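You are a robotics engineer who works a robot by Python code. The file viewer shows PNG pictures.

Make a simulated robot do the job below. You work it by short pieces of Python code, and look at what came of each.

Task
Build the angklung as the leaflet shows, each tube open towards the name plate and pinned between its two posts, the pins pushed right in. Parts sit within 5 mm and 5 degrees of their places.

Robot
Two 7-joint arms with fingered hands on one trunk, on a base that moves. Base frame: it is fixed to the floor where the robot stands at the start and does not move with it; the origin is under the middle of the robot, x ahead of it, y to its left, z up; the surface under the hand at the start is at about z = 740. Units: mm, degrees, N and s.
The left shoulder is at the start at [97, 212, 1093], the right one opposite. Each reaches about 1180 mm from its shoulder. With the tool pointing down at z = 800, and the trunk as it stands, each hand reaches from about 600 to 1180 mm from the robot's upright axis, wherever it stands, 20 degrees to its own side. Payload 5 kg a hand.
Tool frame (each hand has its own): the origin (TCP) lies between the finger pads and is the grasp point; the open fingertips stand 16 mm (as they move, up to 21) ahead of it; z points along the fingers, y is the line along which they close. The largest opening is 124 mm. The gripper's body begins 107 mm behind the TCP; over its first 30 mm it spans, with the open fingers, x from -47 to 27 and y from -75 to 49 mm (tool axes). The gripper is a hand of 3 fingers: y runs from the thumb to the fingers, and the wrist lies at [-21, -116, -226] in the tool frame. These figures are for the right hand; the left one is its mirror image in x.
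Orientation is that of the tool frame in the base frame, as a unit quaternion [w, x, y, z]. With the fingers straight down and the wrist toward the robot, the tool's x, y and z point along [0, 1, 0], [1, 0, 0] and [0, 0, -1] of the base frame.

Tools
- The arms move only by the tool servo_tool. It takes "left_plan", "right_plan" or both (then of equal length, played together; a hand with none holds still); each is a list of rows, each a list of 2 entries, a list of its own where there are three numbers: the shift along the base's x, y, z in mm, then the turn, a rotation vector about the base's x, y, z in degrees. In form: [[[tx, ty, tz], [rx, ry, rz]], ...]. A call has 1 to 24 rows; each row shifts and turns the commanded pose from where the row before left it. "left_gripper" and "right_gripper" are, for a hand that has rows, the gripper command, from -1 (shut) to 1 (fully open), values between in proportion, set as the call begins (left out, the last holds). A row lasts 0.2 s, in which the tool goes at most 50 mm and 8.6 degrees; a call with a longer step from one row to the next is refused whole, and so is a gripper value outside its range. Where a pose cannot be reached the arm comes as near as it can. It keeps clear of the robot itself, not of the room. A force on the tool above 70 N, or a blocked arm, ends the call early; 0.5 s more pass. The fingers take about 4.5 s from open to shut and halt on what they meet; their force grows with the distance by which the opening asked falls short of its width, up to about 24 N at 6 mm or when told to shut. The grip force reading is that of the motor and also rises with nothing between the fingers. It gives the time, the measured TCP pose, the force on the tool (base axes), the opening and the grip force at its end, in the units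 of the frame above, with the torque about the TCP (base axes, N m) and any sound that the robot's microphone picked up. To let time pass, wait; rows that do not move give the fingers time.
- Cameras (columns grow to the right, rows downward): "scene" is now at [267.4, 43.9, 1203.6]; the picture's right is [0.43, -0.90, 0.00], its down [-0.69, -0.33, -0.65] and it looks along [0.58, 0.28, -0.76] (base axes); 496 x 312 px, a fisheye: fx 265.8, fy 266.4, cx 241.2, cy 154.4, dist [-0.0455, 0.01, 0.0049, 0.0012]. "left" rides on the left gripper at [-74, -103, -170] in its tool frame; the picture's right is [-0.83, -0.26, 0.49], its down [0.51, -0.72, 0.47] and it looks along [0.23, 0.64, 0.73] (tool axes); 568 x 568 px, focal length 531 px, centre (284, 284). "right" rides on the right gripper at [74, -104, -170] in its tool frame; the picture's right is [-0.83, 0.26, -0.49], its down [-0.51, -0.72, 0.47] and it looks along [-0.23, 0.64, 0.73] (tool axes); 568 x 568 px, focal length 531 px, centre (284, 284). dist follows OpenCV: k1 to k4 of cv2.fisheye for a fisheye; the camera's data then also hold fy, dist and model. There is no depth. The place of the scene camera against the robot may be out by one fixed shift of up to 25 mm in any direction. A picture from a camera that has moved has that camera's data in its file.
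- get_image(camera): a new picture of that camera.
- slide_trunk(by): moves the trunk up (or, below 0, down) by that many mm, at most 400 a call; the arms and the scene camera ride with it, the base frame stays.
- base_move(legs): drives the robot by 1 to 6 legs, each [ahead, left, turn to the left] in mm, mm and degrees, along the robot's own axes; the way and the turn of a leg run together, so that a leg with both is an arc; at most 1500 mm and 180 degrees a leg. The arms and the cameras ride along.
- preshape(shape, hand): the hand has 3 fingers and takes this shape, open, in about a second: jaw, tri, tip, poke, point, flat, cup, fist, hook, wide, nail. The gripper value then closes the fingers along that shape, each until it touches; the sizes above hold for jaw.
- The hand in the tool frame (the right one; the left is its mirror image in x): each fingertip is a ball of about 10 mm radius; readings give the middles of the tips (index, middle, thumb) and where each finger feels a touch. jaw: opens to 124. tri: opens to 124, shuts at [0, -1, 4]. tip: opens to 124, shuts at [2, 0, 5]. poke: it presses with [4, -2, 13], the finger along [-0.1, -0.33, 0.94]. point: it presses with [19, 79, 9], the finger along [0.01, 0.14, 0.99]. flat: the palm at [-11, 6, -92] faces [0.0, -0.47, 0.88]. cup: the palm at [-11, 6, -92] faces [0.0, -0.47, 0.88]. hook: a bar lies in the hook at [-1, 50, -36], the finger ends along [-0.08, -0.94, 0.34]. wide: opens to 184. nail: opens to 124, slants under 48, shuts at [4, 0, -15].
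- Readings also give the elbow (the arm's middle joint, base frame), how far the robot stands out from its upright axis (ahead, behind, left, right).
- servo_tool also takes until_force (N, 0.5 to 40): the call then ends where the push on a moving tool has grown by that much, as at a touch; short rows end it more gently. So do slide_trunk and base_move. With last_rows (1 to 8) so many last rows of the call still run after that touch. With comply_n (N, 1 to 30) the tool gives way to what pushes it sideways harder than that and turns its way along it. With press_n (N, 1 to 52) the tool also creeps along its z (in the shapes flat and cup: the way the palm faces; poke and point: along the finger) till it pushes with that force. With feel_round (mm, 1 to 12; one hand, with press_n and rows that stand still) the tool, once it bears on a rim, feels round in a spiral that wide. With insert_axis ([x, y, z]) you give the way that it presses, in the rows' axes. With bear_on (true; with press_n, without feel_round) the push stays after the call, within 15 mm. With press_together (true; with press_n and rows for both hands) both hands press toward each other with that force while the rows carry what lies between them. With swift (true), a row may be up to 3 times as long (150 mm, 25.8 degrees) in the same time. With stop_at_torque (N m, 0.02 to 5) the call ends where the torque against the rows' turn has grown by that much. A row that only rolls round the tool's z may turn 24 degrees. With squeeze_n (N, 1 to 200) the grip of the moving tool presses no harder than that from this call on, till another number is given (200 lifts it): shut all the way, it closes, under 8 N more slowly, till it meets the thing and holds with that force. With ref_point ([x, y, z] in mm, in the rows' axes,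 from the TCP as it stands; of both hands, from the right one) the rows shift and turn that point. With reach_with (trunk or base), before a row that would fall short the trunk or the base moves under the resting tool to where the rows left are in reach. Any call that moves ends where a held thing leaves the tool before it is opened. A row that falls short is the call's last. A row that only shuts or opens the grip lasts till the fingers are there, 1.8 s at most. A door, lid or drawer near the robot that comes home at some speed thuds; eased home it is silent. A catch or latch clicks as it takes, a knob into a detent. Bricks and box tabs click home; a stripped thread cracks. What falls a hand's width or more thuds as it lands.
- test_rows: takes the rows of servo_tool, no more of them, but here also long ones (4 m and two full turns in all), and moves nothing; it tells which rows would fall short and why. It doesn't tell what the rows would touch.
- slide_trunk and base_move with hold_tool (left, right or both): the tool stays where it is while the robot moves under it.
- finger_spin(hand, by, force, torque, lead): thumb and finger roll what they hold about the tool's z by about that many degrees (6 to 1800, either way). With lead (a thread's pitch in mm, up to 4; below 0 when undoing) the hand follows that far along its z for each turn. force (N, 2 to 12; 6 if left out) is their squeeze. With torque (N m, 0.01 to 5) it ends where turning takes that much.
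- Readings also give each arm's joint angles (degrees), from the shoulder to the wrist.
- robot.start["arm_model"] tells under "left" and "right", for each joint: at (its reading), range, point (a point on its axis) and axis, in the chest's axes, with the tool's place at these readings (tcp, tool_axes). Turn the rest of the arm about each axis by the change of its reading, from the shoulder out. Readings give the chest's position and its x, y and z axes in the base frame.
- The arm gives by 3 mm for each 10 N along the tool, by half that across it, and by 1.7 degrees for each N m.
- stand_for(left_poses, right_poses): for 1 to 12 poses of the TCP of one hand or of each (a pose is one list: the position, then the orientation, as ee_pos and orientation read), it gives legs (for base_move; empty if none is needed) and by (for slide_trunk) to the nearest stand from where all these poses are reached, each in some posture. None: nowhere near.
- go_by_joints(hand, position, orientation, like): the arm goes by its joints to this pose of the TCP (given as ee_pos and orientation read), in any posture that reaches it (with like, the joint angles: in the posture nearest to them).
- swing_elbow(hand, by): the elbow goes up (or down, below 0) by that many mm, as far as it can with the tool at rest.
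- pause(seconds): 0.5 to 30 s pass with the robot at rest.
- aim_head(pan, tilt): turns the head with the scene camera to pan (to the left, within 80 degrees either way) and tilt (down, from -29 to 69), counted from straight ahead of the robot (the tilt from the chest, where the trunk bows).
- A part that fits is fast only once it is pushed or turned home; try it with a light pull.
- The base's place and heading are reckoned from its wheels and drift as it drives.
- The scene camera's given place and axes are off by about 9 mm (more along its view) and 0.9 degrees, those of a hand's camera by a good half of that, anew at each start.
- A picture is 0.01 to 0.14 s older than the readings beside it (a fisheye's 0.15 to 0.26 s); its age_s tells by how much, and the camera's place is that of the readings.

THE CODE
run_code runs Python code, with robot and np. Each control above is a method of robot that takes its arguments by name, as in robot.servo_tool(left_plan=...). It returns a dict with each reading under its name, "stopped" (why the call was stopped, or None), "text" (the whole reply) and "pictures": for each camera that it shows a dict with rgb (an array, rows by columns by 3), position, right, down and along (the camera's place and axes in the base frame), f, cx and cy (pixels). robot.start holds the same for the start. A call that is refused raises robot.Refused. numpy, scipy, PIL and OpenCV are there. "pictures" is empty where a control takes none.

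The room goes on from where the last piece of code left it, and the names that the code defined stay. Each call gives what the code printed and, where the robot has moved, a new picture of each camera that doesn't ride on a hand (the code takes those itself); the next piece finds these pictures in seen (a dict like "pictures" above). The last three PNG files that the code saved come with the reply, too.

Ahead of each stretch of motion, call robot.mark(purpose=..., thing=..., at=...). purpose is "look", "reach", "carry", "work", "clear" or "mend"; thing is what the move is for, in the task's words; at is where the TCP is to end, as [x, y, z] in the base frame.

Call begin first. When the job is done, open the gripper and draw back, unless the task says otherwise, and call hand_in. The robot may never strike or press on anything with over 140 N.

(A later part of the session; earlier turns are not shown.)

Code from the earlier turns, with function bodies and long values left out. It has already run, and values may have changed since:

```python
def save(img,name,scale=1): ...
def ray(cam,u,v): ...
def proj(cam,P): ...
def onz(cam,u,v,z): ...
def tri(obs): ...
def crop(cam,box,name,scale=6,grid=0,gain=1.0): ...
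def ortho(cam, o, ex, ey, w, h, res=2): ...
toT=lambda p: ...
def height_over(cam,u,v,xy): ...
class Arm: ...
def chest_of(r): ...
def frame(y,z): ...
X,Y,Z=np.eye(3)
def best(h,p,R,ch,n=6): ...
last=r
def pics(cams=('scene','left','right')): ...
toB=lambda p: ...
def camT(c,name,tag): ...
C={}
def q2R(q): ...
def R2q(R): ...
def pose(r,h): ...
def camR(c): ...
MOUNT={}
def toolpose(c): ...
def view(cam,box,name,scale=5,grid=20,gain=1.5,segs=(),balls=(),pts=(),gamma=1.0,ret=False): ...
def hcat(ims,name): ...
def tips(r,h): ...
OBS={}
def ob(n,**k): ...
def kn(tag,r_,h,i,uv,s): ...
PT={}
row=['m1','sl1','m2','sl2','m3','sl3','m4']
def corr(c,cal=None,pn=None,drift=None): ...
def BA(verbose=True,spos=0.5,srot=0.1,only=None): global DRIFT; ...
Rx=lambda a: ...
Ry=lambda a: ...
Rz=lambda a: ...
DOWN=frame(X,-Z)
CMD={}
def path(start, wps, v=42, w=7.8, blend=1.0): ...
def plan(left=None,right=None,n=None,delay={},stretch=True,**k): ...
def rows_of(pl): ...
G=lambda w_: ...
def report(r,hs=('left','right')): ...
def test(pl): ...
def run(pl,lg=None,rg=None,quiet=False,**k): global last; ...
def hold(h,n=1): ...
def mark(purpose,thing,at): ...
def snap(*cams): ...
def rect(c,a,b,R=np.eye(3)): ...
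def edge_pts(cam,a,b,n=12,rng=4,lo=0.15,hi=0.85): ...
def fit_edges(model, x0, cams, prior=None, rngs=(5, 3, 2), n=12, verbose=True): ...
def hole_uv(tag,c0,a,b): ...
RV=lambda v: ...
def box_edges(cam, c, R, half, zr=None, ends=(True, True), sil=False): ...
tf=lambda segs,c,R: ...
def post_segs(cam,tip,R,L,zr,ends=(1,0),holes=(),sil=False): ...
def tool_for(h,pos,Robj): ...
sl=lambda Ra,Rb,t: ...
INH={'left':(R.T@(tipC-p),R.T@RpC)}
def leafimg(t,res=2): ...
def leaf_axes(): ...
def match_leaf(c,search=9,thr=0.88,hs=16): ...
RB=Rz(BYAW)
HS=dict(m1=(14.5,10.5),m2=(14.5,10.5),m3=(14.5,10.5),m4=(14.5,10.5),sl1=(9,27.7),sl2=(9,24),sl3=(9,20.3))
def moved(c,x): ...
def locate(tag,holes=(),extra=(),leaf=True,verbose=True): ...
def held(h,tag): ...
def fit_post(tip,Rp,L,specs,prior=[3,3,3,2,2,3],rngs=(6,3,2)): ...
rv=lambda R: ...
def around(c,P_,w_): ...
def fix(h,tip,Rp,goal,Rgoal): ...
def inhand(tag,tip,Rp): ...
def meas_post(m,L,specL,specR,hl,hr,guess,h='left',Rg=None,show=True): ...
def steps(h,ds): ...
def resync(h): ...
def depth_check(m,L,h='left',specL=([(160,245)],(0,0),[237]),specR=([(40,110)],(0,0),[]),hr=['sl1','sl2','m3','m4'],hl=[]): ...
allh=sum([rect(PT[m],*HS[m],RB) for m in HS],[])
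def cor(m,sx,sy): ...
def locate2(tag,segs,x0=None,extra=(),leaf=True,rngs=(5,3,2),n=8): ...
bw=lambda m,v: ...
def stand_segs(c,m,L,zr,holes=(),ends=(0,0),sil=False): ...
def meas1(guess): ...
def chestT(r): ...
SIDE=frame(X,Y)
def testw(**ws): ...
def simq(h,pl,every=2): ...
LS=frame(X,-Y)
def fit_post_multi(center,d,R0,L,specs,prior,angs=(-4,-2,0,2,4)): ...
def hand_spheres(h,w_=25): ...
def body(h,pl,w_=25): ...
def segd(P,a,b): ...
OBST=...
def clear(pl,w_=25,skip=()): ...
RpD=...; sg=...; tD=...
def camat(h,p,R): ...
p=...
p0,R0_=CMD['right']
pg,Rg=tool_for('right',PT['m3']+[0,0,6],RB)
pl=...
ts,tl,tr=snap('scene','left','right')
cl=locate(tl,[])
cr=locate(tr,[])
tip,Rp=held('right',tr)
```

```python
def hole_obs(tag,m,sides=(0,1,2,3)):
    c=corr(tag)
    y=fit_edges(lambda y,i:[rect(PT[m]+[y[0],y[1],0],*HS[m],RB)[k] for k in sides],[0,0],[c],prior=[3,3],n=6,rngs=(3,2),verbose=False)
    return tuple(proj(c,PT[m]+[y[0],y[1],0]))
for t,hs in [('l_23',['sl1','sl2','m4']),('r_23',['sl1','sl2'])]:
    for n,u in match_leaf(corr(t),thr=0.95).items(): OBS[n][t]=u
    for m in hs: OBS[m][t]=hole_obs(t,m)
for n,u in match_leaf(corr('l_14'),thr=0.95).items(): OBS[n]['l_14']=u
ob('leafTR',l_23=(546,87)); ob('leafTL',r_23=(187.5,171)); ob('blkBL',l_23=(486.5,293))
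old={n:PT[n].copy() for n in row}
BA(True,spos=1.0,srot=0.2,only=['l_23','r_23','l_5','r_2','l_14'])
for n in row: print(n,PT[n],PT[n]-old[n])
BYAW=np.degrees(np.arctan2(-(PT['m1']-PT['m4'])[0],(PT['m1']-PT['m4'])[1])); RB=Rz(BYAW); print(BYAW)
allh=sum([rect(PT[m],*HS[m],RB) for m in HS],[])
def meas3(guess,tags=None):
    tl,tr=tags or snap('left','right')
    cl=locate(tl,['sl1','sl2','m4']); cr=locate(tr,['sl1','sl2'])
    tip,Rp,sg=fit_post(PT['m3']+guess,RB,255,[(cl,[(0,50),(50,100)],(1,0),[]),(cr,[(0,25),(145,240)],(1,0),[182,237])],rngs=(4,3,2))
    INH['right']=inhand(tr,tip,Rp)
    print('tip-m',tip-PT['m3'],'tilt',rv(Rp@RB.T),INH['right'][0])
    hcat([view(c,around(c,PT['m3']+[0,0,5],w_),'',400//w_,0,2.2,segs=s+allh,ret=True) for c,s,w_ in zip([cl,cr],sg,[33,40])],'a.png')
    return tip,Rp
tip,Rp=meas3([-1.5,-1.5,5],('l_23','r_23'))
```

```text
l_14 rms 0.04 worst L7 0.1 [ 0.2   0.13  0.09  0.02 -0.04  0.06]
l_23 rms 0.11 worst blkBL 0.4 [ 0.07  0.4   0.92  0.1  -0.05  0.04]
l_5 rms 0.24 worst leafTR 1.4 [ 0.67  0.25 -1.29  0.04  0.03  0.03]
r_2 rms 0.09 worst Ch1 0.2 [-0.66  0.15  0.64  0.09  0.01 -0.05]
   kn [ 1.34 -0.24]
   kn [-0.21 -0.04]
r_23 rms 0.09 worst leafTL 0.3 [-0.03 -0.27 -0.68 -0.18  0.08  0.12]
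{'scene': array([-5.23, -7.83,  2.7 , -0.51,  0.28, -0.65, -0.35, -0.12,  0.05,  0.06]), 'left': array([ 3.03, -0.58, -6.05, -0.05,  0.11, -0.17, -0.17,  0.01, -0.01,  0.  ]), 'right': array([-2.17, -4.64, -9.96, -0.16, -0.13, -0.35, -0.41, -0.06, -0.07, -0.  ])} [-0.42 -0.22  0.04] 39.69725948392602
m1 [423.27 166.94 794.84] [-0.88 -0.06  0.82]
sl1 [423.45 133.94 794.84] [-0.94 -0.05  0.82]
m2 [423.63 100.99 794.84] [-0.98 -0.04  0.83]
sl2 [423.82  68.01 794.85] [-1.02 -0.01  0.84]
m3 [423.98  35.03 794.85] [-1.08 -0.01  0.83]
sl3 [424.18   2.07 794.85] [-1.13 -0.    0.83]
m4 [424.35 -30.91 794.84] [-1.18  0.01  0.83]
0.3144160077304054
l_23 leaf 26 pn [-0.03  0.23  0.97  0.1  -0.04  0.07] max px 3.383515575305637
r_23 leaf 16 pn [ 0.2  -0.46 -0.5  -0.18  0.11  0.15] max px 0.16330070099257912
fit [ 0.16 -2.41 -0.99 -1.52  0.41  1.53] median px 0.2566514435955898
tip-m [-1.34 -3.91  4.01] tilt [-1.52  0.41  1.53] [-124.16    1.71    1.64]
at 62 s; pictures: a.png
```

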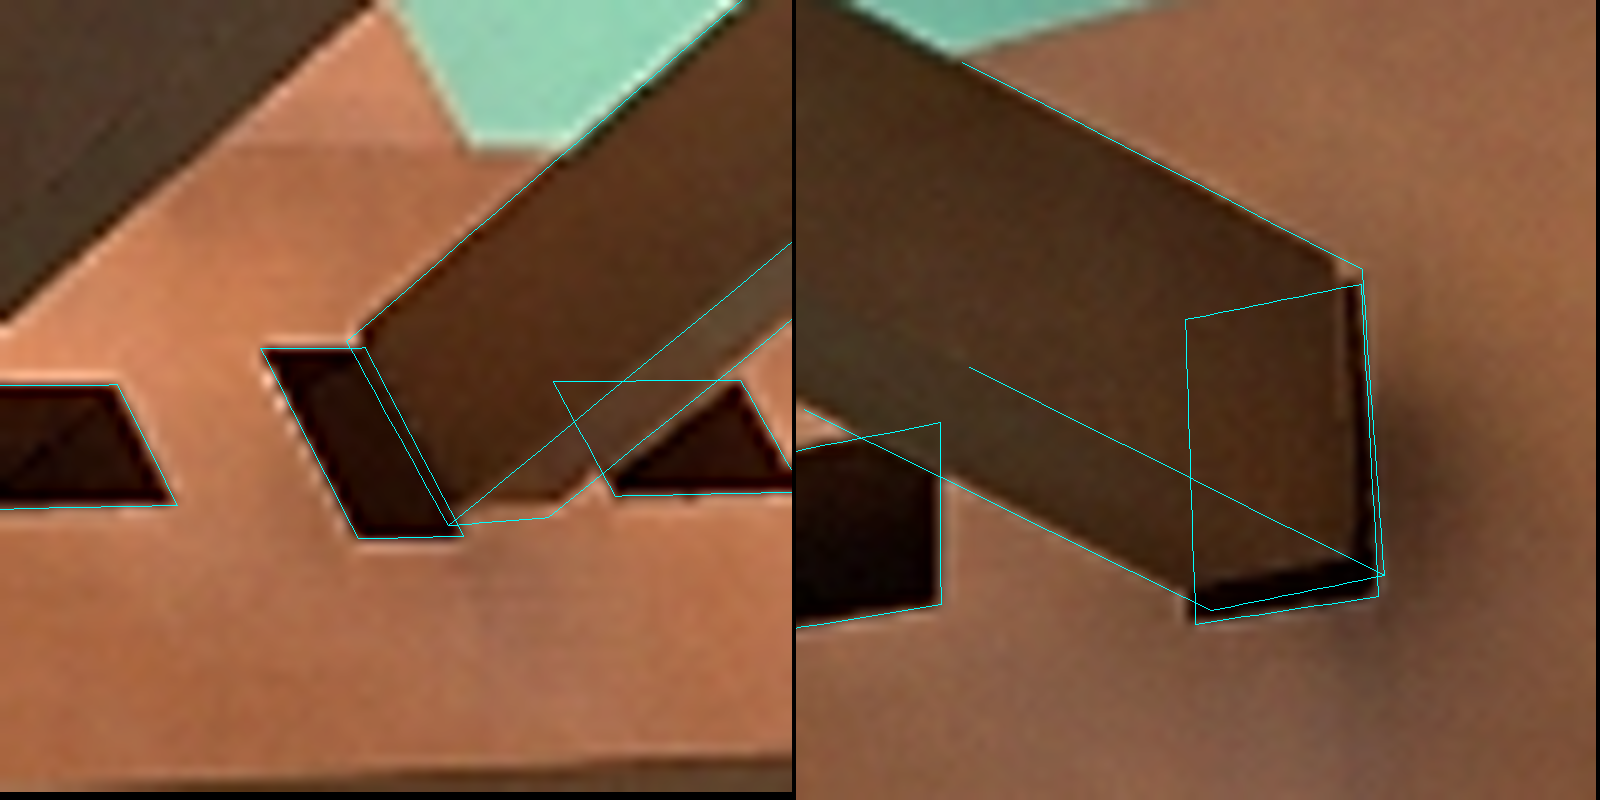

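```python
def meas3(guess,tags=None):
    tl,tr=tags or snap('left','right')
    cl=locate(tl,['sl1','sl2','m4']); cr=locate(tr,['sl1','sl2'])
    tip,Rp,sg=fit_post(PT['m3']+guess,RB,254,[(cl,[(0,50),(50,100)],(0,0),[]),(cr,[(0,25),(145,240)],(0,0),[181,236])],rngs=(4,3,2))
    INH['right']=inhand(tr,tip,Rp)
    print('tip-m',tip-PT['m3'],'tilt',rv(Rp@RB.T),INH['right'][0])
    hcat([view(c,around(c,PT['m3']+[0,0,5],w_),'',400//w_,0,2.2,segs=tf(post_segs(c,tip,Rp,254,[(0,40)]),tip,Rp)+allh,ret=True) for c,s,w_ in zip([cl,cr],sg,[33,40])],'a.png')
    return tip,Rp
tip,Rp=meas3([-1.3,-2,5.3],('l_23','r_23'))
run(plan(right=[fix('right',tip,Rp,PT['m3']+[0,0,2],RB)],v=4))
tip,Rp=meas3([0,0,2])
```

```text
l_23 leaf 26 pn [-0.03  0.23  0.97  0.1  -0.04  0.07] max px 3.383515575305637
r_23 leaf 16 pn [ 0.2  -0.46 -0.5  -0.18  0.11  0.15] max px 0.16330070099257912
fit [-0.02 -1.95 -0.32 -1.53  0.39  1.2 ] median px 0.21934649983508525
tip-m [-1.32 -3.95  4.98] tilt [-1.53  0.39  1.2 ] [-123.19    1.7     1.58]
t 63.0 stopped: None
  right pos [425.99  29.53 920.9 ] err [ 0.22  0.15 -0.53] rot err [-0.27  0.13 -0.05] F [ 0.28 -0.49 -0.9 ] M [ 0.    0.   -0.04] w 9.3 gf 14.4
    q [72.4, 53.6, -52.0, 121.2, 35.2, -8.2, 117.6] elbow [  25. -532.  862.] tips [[7.7, 12.7, 4.6], [-16.9, 13.3, 4.8], [0.3, -16.3, 3.2]]
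  | left_touch: [[-8.5, 4.7, 4.2], [15.8, 5.0, 4.4], [0.3, -5.2, 4.1]]
  | right_touch: [[8.1, 6.5, 5.2], [-15.7, 5.8, 3.6], [0.2, -7.8, 2.9]]
  | right joints allow a turn about the tool's z of: [170.0, -360.0]
['l_24', 'r_24']
l_24 leaf 26 pn [-0.1   0.21  0.97  0.11 -0.03  0.07] max px 3.3957882060913107
r_24 leaf 16 pn [ 0.25 -0.95 -1.04 -0.1   0.02  0.11] max px 0.18210176231860944
fit [-0.08 -1.86  0.72 -0.15 -0.01  0.  ] median px 0.2387348505597638
tip-m [-0.08 -1.86  2.72] tilt [-0.15 -0.01  0.  ] [-123.14    1.8     1.71]
at 63 s; pictures: scene, a.png
```

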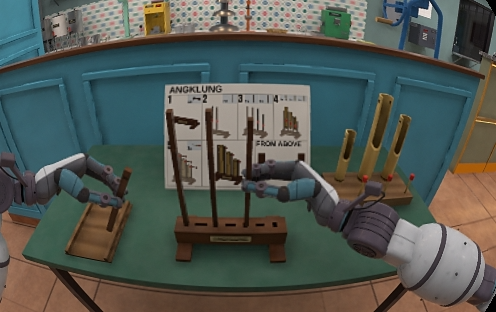

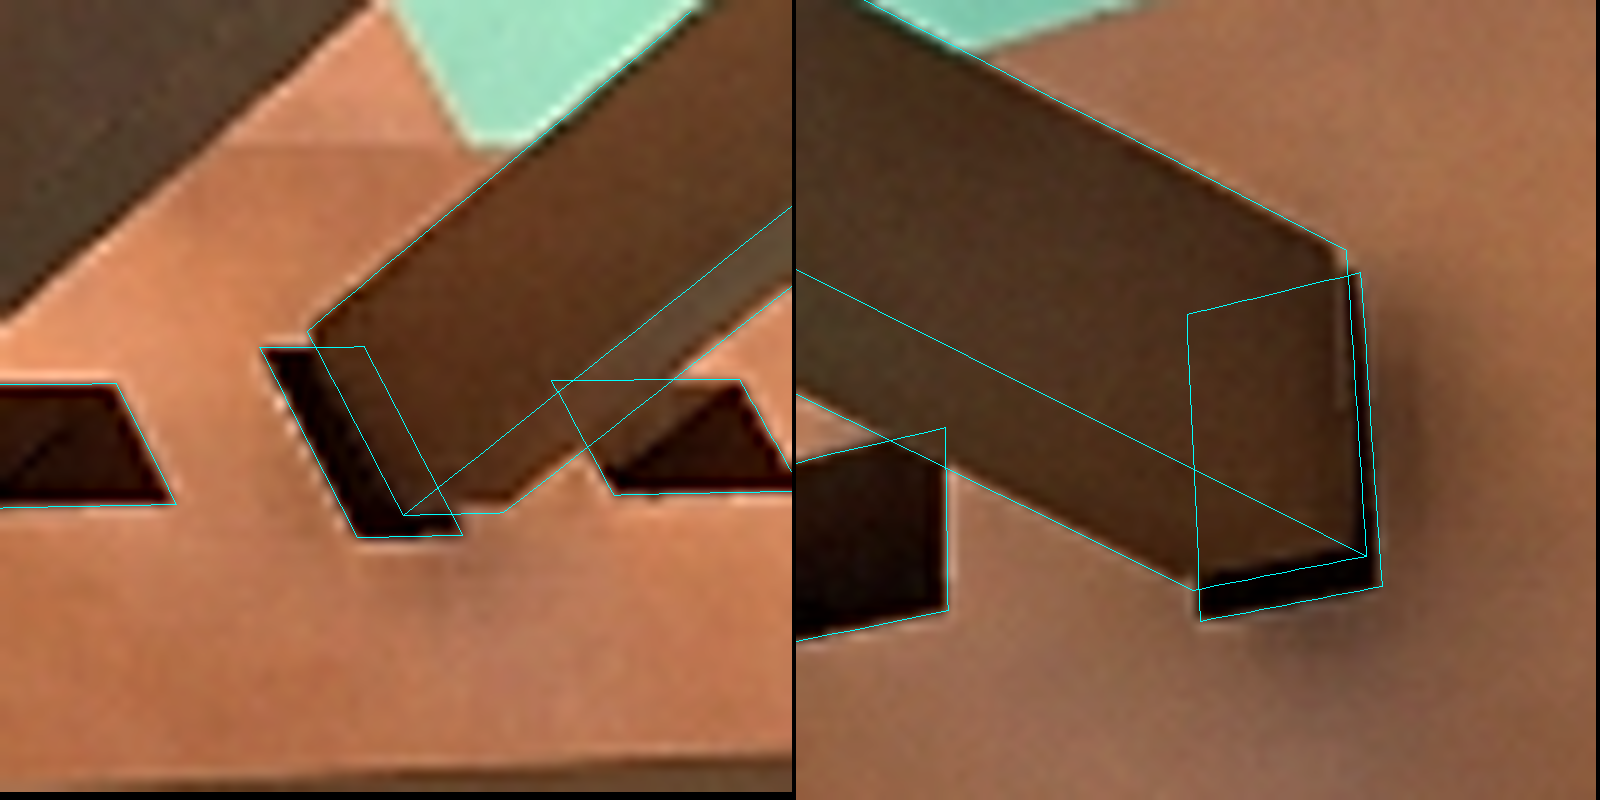

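```python
mark('work','medium post',CMD['right'][0]-[0,0,39])
r=run(steps('right',[[0,1.8,-0.7],[0,0,-1.5],[0,0,-1.5],[0,0,-1.5],[0,0,-2.5],[0,0,-3],[0,0,-4]]),until_force=3)
tl,tr=snap('left','right'); cl=locate(tl,['sl1','sl2']); cr=locate(tr,['sl1','sl2'])
print(held('right',tr)[0]-PT['m3'])
hcat([view(c,around(c,PT['m3']+[0,0,5],w_),'',400//w_,0,2.2,segs=allh,ret=True) for c,w_ in zip([cl,cr],[33,40])],'a.png')
```

```text
t 64.4 stopped: stopped in row 4 (right hand): the force on the tool changed by as much as was asked; the commanded pose now lies on the row's line, as far along as the tool got
  right pos [427.18  31.59 918.5 ] err [ 1.41  0.41 11.77] rot err [-0.28  0.01 -0.16] F [-0.28  0.49 -0.1 ] M [-0.04 -0.01  0.  ] w 9.3 gf 15.2
    q [72.3, 53.2, -52.0, 120.9, 35.2, -8.2, 117.3] elbow [  31. -534.  859.] tips [[7.7, 12.7, 4.6], [-16.9, 13.3, 4.8], [0.3, -16.3, 3.2]]
  | left_touch: [[-8.1, 4.5, 3.2], [15.1, 4.6, 5.3], [0.4, -5.0, 2.9]]
  | right_touch: [[7.9, 5.7, 4.3], [-16.4, 6.0, 4.1], [-0.4, -7.5, 3.2]]
  | right joints allow a turn about the tool's z of: [170.0, -360.0]
  | stopped in row 4 (right hand): the force on the tool changed by as much as was asked; the commanded pose now lies on the row's line, as far along as the tool got
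['l_25', 'r_25']
l_25 leaf 26 pn [-0.03  0.14  0.74  0.11 -0.05  0.07] max px 3.3567488502692413
r_25 leaf 16 pn [ 0.21 -0.82 -0.99 -0.15  0.07  0.12] max px 0.19401309906470487
[ 1.01 -0.02  0.3 ]
at 64 s; pictures: scene, a.png
```

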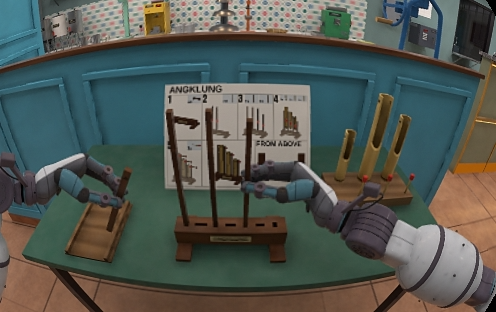

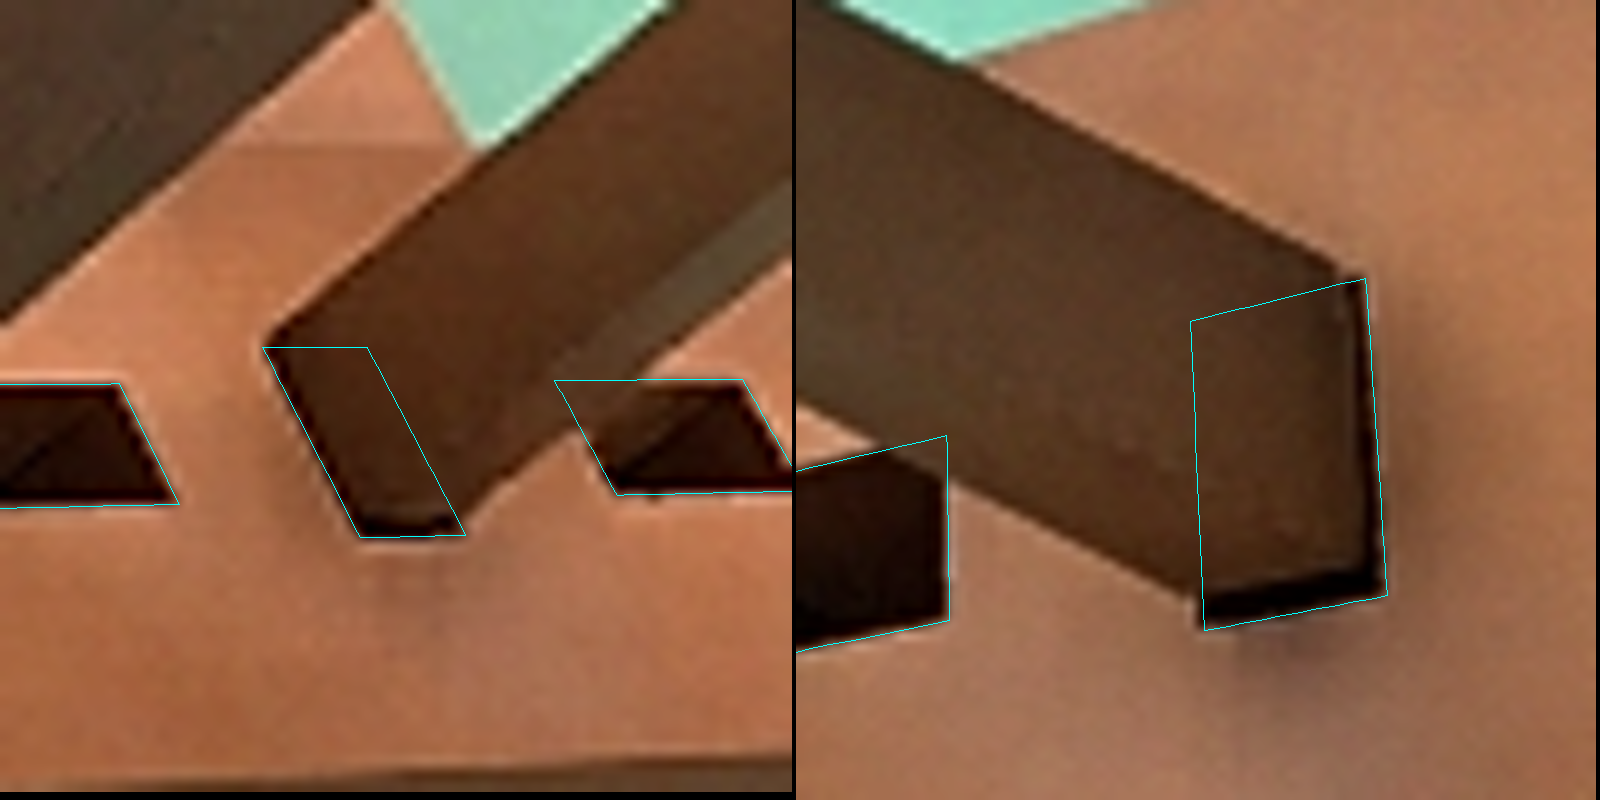

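```python
def resync(h,axis=None):
    p,R=pose(last,h)
    if axis is None: CMD[h]=(p,CMD[h][1])
    else:
        a=np.array(axis,float); CMD[h]=(CMD[h][0]+a*((p-CMD[h][0])@a),CMD[h][1])
resync('right',Z)
r=run(steps('right',[[-1.1,-0.1,0],[0,0,-1],[0,0,-1.5],[0,0,-2.5],[0,0,-3],[0,0,-4]]),until_force=4)
if r['stopped']: resync('right',Z)
tl,tr=snap('left','right'); cl=locate(tl,['sl1','sl2']); cr=locate(tr,['sl1','sl2'])
print(held('right',tr)[0]-PT['m3'])
hcat([view(c,around(c,PT['m3']+[0,0,5],w_),'',400//w_,0,2.2,segs=allh,ret=True) for c,w_ in zip([cl,cr],[33,40])],'a.png')
```

```text
t 66.0 stopped: None
  right pos [423.2   30.72 907.5 ] err [-1.47 -0.36  1.  ] rot err [-0.28  0.01 -0.16] F [ 0.87 -0.97 -0.9 ] M [-0.03 -0.02  0.  ] w 9.4 gf 14.7
    q [70.7, 53.0, -51.6, 120.8, 34.6, -7.6, 116.7] elbow [  20. -534.  852.] tips [[7.7, 12.7, 4.6], [-16.9, 13.3, 4.8], [0.3, -16.3, 3.2]]
  | left_touch: [[-8.3, 5.6, 3.8], [16.6, 5.1, 4.8], [0.0, -4.3, 3.6]]
  | right_touch: [[7.5, 4.8, 5.5], [-16.4, 7.2, 3.5], [-0.1, -7.8, 2.9]]
  | right joints allow a turn about the tool's z of: [170.0, -360.0]
['l_26', 'r_26']
l_26 leaf 26 pn [-0.12  0.15  0.75  0.11 -0.05  0.07] max px 3.3645671794057534
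r_26 leaf 17 pn [-0.56 -0.98 -0.42 -0.11  0.21  0.18] max px 3.8505065285772844
[ -2.53  -0.62 -10.36]
at 66 s; pictures: scene, a.png
```

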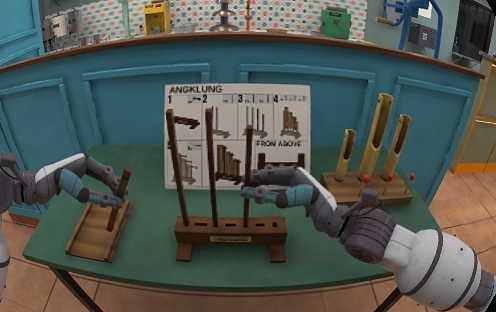

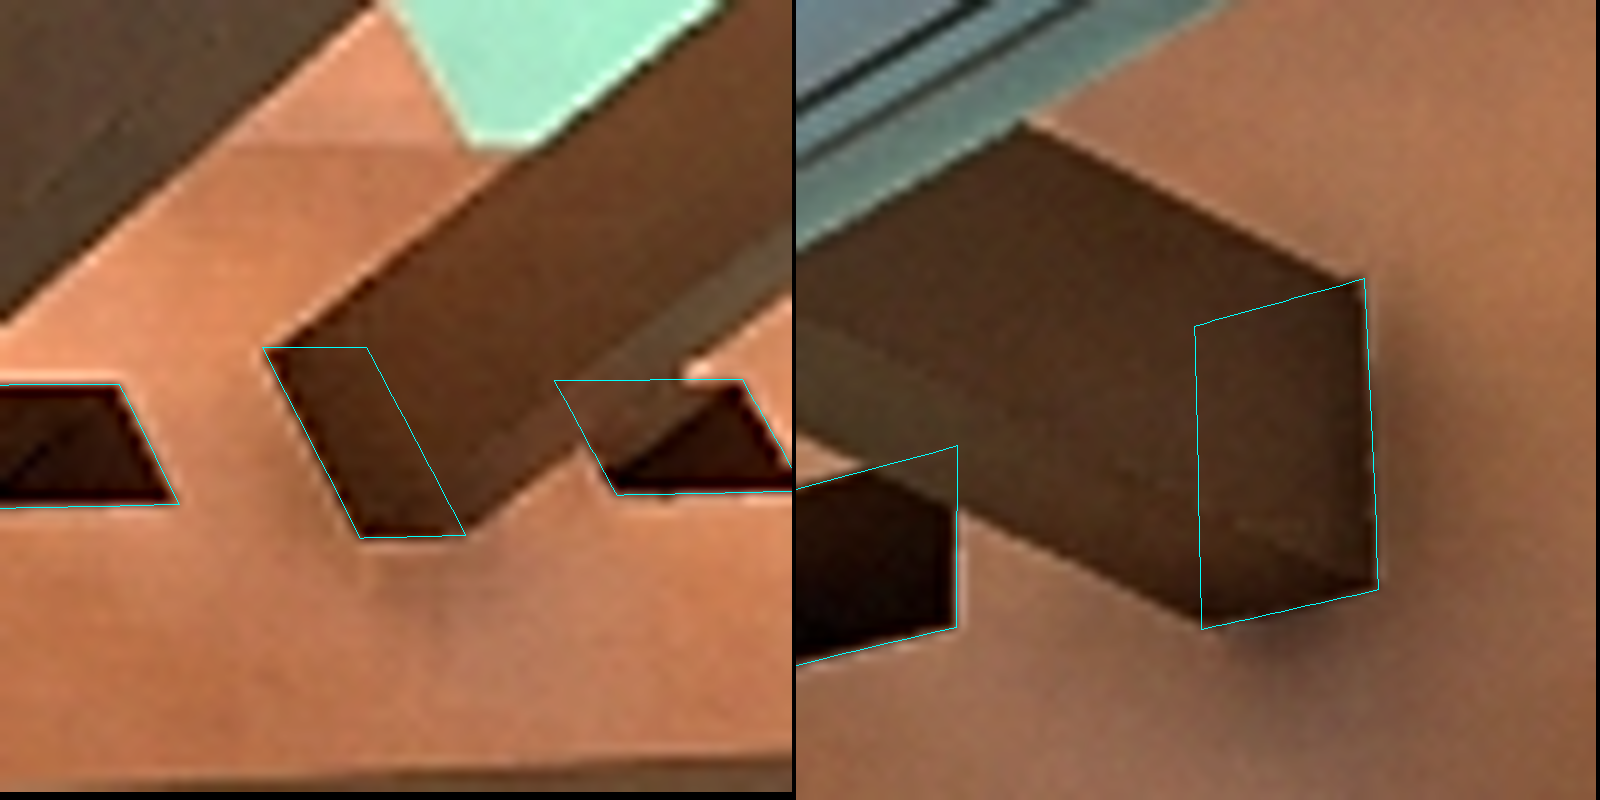

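```python
r=run(steps('right',[[1.2,0.3,-5],[0.6,0.2,-5],[0,0,-5],[0,0,-5],[0,0,-4.5],[0,0,-2.5],[0,0,-1.5]]),until_force=10)
mark('clear','medium post',CMD['right'][0]+[0,-40,5])
run(hold('right',1),rg=G(26),quiet=True); print(last['right_grip_width'])
ts,tl,tr=snap('scene','left','right'); cl=locate(tl,['sl1','sl2']); cr=locate(tr,['sl1'])
t3,R3,sg=fit_post(PT['m3']-[0,0,36],RB,255,[(cl,[(40,100)],(0,0),[]),(cr,[(145,240)],(0,0),[182,237])]); print(t3-PT['m3'],rv(R3@RB.T))
# tube model: frame at the centre of the top rim, opening toward -x
def tube_segs(cam,top,R,ro,wall,al,L,zr=None,rim=True,holes=True,cut=True,hz=15,hw=8,hh=9):
    o=R.T@(cam['position']-top); az=np.arctan2(o[1],o[0]); d=np.arccos(min(1,ro/np.hypot(o[0],o[1]))); S_=[]
    P_=lambda r_,a,z:[r_*np.cos(a),r_*np.sin(a),z]
    for z0,z1 in (zr or [(0,L)]):
        for s in(-1,1): S_.append((P_(ro,az+s*d,-z0),P_(ro,az+s*d,-z1)))
    A=np.pi-np.radians(al)
    if rim:
        aa=np.linspace(-A,A,13)
        for r_ in (ro,ro-wall): S_+=[(P_(r_,aa[i],0),P_(r_,aa[i+1],0)) for i in range(12)]
    if cut:
        for s in(-1,1):
            for r_ in (ro,ro-wall): S_.append((P_(r_,s*A,0),P_(r_,s*A,-L*0.42)))
    if holes:
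        for s in(-1,1): S_+=rect([0,s*(ro if s*o[1]>0 else ro-wall)*0.98,-hz],hw,hh,Rx(90))
    return tf(np.array(S_,float),top,R)
TB={'B':dict(top=np.array([609.5,-329,1042.]),ro=21,L=272),'M':dict(top=np.array([610,-413.5,987.]),ro=17.5,L=217),'S':dict(top=np.array([609.5,-244,932.]),ro=14.5,L=162)}
def show_tubes(tag,box,sc):
    c=corr(tag); return view(c,box,'',sc,0,1.5,segs=sum([tube_segs(c,t['top'],Rz(t.get('yaw',0)),t['ro'],3,t.get('al',50),t['L']) for t in TB.values()],[]),ret=True)
hcat([show_tubes('l_9',(410,305,545,420),10)],'a.png'); hcat([show_tubes('r0',(130,500,500,568),4)],'b.png'); hcat([show_tubes('s0',(375,75,496,180),10)],'c.png')
```

```text
t 67.9 stopped: None
  right pos [427.29  31.25 882.1 ] err [ 0.82 -0.33  4.1 ] rot err [-0.07 -0.13 -0.05] F [ 0.04 -0.22  4.8 ] M [-0.02  0.06 -0.02] w 9.6 gf 14.9
    q [69.2, 52.1, -52.5, 118.6, 34.0, -5.1, 115.2] elbow [  20. -529.  839.] tips [[7.7, 12.7, 4.6], [-16.9, 13.3, 4.8], [0.3, -16.3, 3.2]]
  | left_touch: [[-7.7, 4.7, 4.1], [15.5, 4.8, 5.1], [0.3, -5.8, 3.9]]
  | right_touch: [[8.5, 4.4, 4.0], [-16.9, 6.1, 3.9], [-0.6, -7.6, 2.8]]
  | right joints allow a turn about the tool's z of: [170.0, -360.0]
27.3
['s_27', 'l_27', 'r_27']
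l_27 leaf 26 pn [-0.14  0.08  0.8   0.11 -0.05  0.07] max px 3.3633478662344487
r_27 leaf 15 pn [ 0.03 -1.19  0.81 -0.11  0.17  0.13] max px 0.13486926099756147
fit [-0.22 -0.54 -1.34 -0.56  0.28  0.79] median px 0.24982250597787425
[ -0.22  -0.54 -37.34] [-0.56  0.28  0.79]
at 70 s; pictures: scene, a.png, b.png, c.png
```

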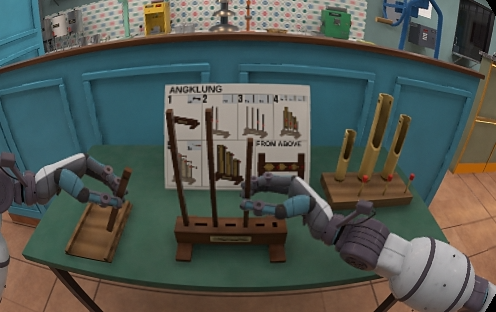

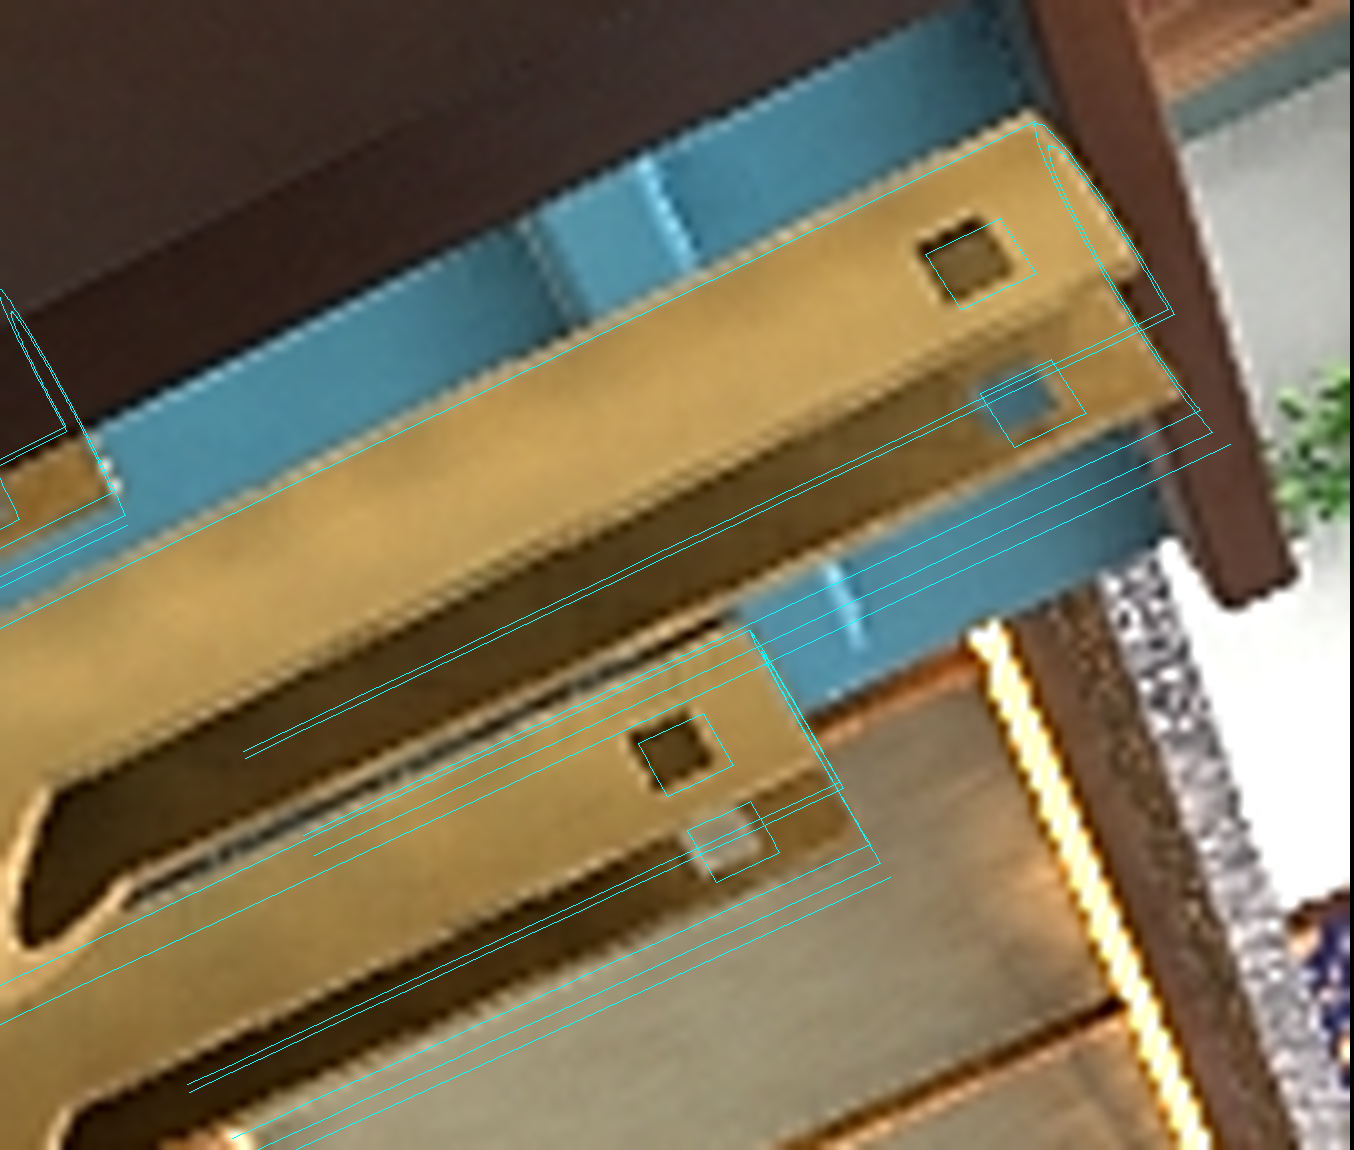

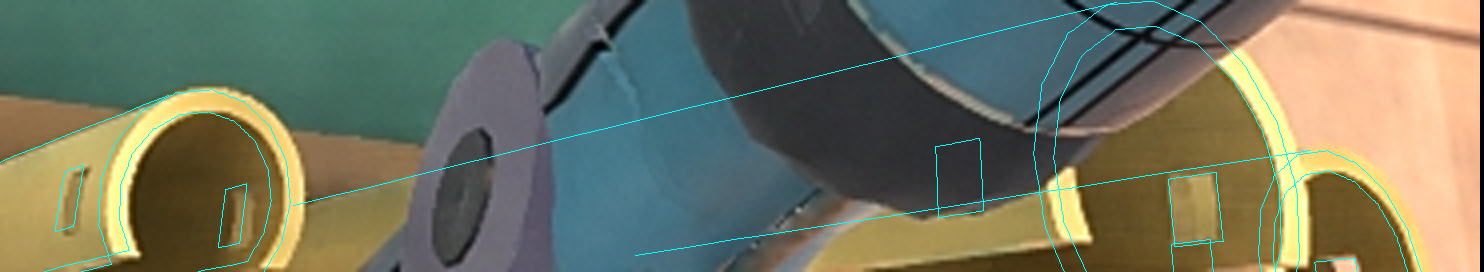

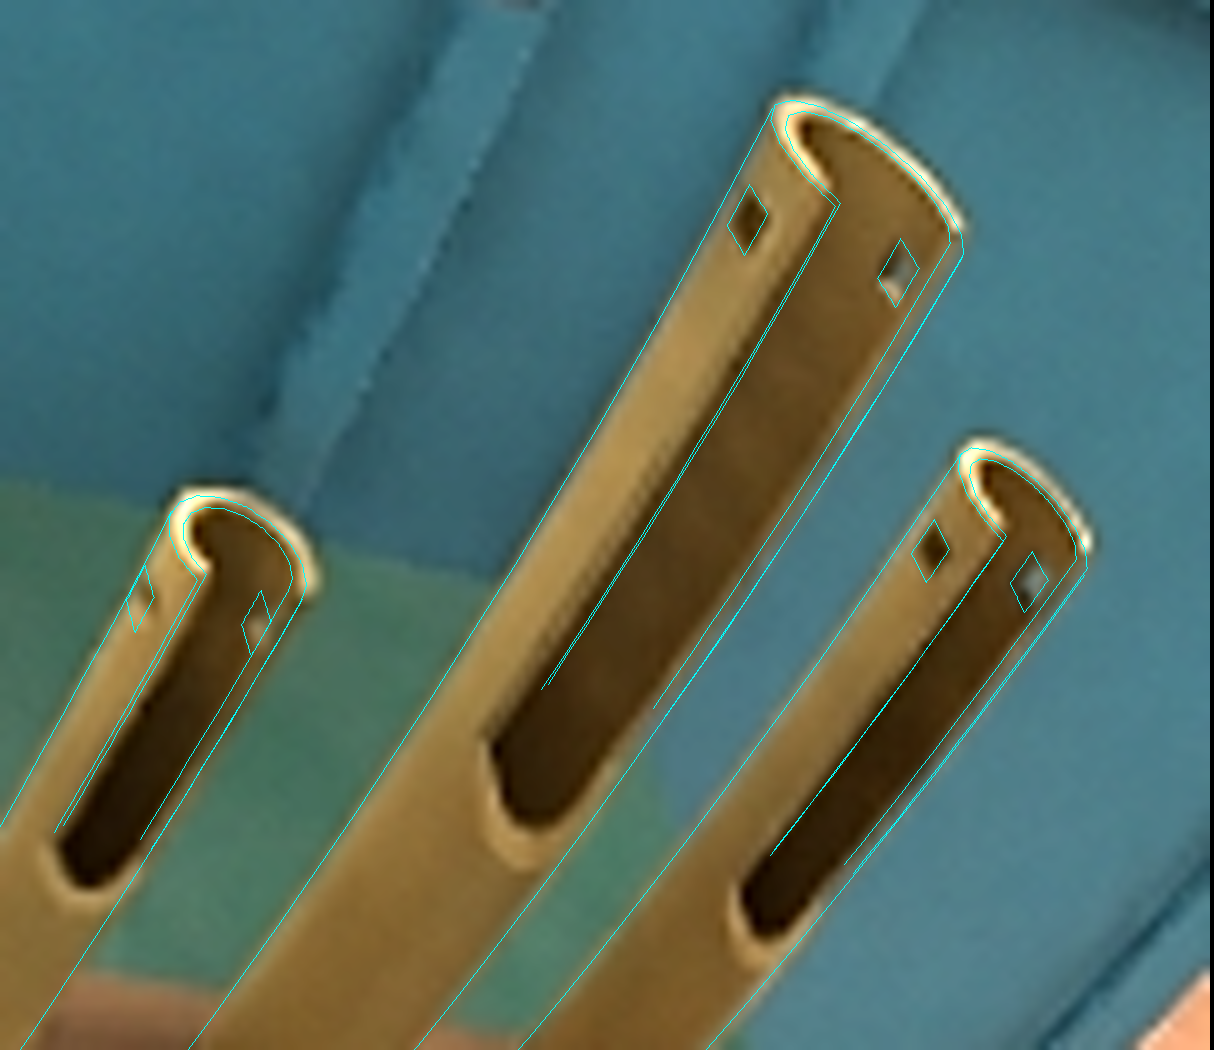

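```python
OBST['p3']=(PT['m3'],PT['m3']+[0,0,213],8)
cl=corr('l_27'); tB,RpB=held('left','l_27')
tB,RpB,sg=fit_post(tB,RpB,200,[(cl,[(0,25),(140,200)],(1,1),[182])],prior=[1,1,1,.5,.5,.5]); print(inhand('l_27',tB,RpB))
INH['left']=inhand('l_27',tB,RpB)
RB4=RB@Rz(180)
pg,Rg=tool_for('left',PT['m4']+[0,0,7],RB4); print(pg,Rg)
pr,Rr=CMD['right']
Wr=([425,-235,945],sl(DOWN,SIDE,0.6)); c=camat('right',*Wr); print(proj(c,PT['m4']),proj(c,PT['m4']+[0,0,100]),c['position'])
pl=plan(left=[([345,130,930],Rz(8)@LS),([350,25,932],Rz(40)@LS),([378,-31,932],Rz(75)@LS),(pg+[-12,0,8],Rg,20),(pg,Rg,10)],right=[(pr+[0,-35,3],None,18),Wr],stretch=False)
test(pl); clear(pl,10)
print(np.array([p+R@INH['left'][0] for p,R in zip(*pl['left'])]).round(0))
```

```text
fit [ 1.12 -2.05 -1.02 -1.94 -1.97  1.04] median px 0.21305784252065538
(array([119.71,  -0.64,   7.83]), array([[ 0.04,  0.01, -1.  ],
       [ 0.03, -1.  , -0.  ],
       [-1.  , -0.03, -0.04]]))
[421.56 -29.86 921.77] [[-0.04 -0.03  1.  ]
 [-0.01  1.    0.03]
 [-1.   -0.   -0.04]]
[130.19 502.77] [ 43.53 436.  ] [ 318.44 -332.62 1114.98]
19 rows: every row is in reach
left fingertips at the last pose, as now bent (base frame): [[415.0, 97.0, 929.0], [415.0, 97.0, 905.0], [421.0, 73.0, 921.0]]
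right fingertips at the last pose, as now bent (base frame): [[492.0, -97.0, 951.0], [495.0, -112.0, 932.0], [449.0, -117.0, 945.0]]
left [(17, 'p3', 19, 2), (20, 'p1', 5, 4), (33, 'p2', 7, 2), (92, 'base', 19, 3)]
right [(-7, 'p3', 0, 10), (42, 'base', 0, 14), (48, 'p2', 0, 10), (110, 'tB', 10, 9)]
arms 126.0 (np.int64(19), np.int64(12), np.int64(10))
[[376. 341. 809.]
 [374. 329. 808.]
 [369. 292. 806.]
 [361. 242. 805.]
 [354. 190. 806.]
 [349. 143. 809.]
 [347. 106. 810.]
 [349.  81. 811.]
 [351.  57. 812.]
 [354.  33. 812.]
 [358.  15. 812.]
 [364.   2. 812.]
 [371.  -9. 812.]
 [378. -20. 812.]
 [385. -29. 812.]
 [395. -32. 811.]
 [407. -31. 810.]
 [416. -31. 807.]
 [422. -31. 803.]
 [424. -31. 802.]]
at 70 s; pictures: scene
```

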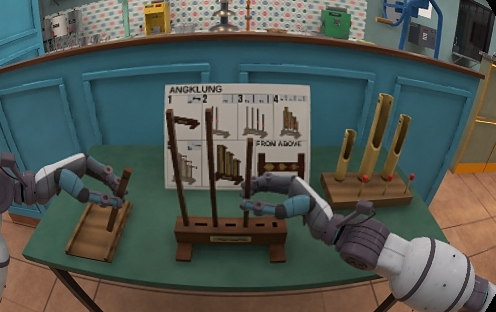

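```python
INH['left']=(np.array([119.8,-1.2,6.0]),RV([0,1.0,0])@INH['left'][1]); print(INH['left'])
pg,Rg=tool_for('left',PT['m4']+[0,0,7],RB4)
Wr=([422,-215,935],sl(DOWN,SIDE,0.6))
pl=plan(left=[([338,150,930],Rz(5)@LS),([348,25,932],Rz(40)@LS),([378,-31,932],Rz(75)@LS),(pg+[-12,0,8],Rg,20),(pg,Rg,10)],right=[(pr+[0,-35,3],None,18),Wr],stretch=False)
test(pl); clear(pl,10)
mark('carry','short post',pg-[0,0,43])
run(pl)
ts,tl,tr=snap('scene','left','right')
cl=locate(tl,[]); cr=locate(tr,[])
tip,Rp=held('left',tl); print(tip-PT['m4'])
for c,n in [(cl,'a.png'),(cr,'b.png')]:
    view(c,(0,0,568,568),n,2.5,20,1.6,segs=tf(post_segs(c,tip,Rp,200,[(0,200)],(1,1),holes=[182]),tip,Rp)+allh)
```

```text
(array([119.8,  -1.2,   6. ]), array([[ 0.02,  0.  , -1.  ],
       [ 0.03, -1.  , -0.  ],
       [-1.  , -0.03, -0.02]]))
19 rows: every row is in reach
left fingertips at the last pose, as now bent (base frame): [[414.0, 97.0, 929.0], [415.0, 97.0, 905.0], [420.0, 73.0, 921.0]]
right fingertips at the last pose, as now bent (base frame): [[484.0, -79.0, 941.0], [487.0, -94.0, 922.0], [440.0, -98.0, 935.0]]
left [(16, 'p3', 19, 2), (28, 'p1', 6, 4), (38, 'p2', 8, 3), (91, 'base', 19, 3)]
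right [(-7, 'p3', 0, 10), (42, 'base', 0, 14), (48, 'p2', 0, 10), (114, 'p1', 0, 1)]
arms 106.0 (np.int64(19), np.int64(12), np.int64(10))
t 79.2 stopped: None
  left pos [421.37 -29.38 920.7 ] err [ 0.09 -0.07 -1.05] rot err [ 0.08  0.24 -0.11] F [ 0.28 -0.49  0.1 ] M [-0.   -0.01 -0.01] w 6.8 gf 14.8
    q [64.6, -1.6, -59.5, 110.8, 107.1, 109.4, -36.7] elbow [ 75. 210. 684.] tips [[-8.0, 11.7, 4.6], [15.1, 12.1, 5.1], [-0.1, -13.0, 2.6]]
  right pos [ 421.84 -215.16  935.7 ] err [-0.16 -0.16  0.7 ] rot err [ 0.17  0.15 -0.09] F [-0.47 -0.18 -0.7 ] M [ 0.   -0.02  0.  ] w 27.7 gf 0.0
    q [61.1, 71.6, -20.6, 117.5, 96.1, -42.9, 46.4] elbow [ -77. -618.  960.] tips [[9.0, 22.5, 4.8], [-15.6, 21.8, 5.1], [0.1, -24.2, 3.1]]
  | left_touch: [[-7.6, 5.0, 4.7], [14.8, 4.1, 4.8], [-0.4, -4.7, 2.6]]
  | left joints allow a turn about the tool's z of: [180.0, -120.0]
  | right joints allow a turn about the tool's z of: [140.0, -200.0]
['s_28', 'l_28', 'r_28']
l_28 leaf 12 pn [-0.28  1.06 -0.81 -0.04  0.14  0.13] max px 0.10694745669167105
r_28 leaf 27 pn [-0.23 -0.2   0.37 -0.17  0.14 -0.02] max px 3.242320698310607
[-2.11  0.31  5.45]
at 79 s; pictures: scene, a.png, b.png
```

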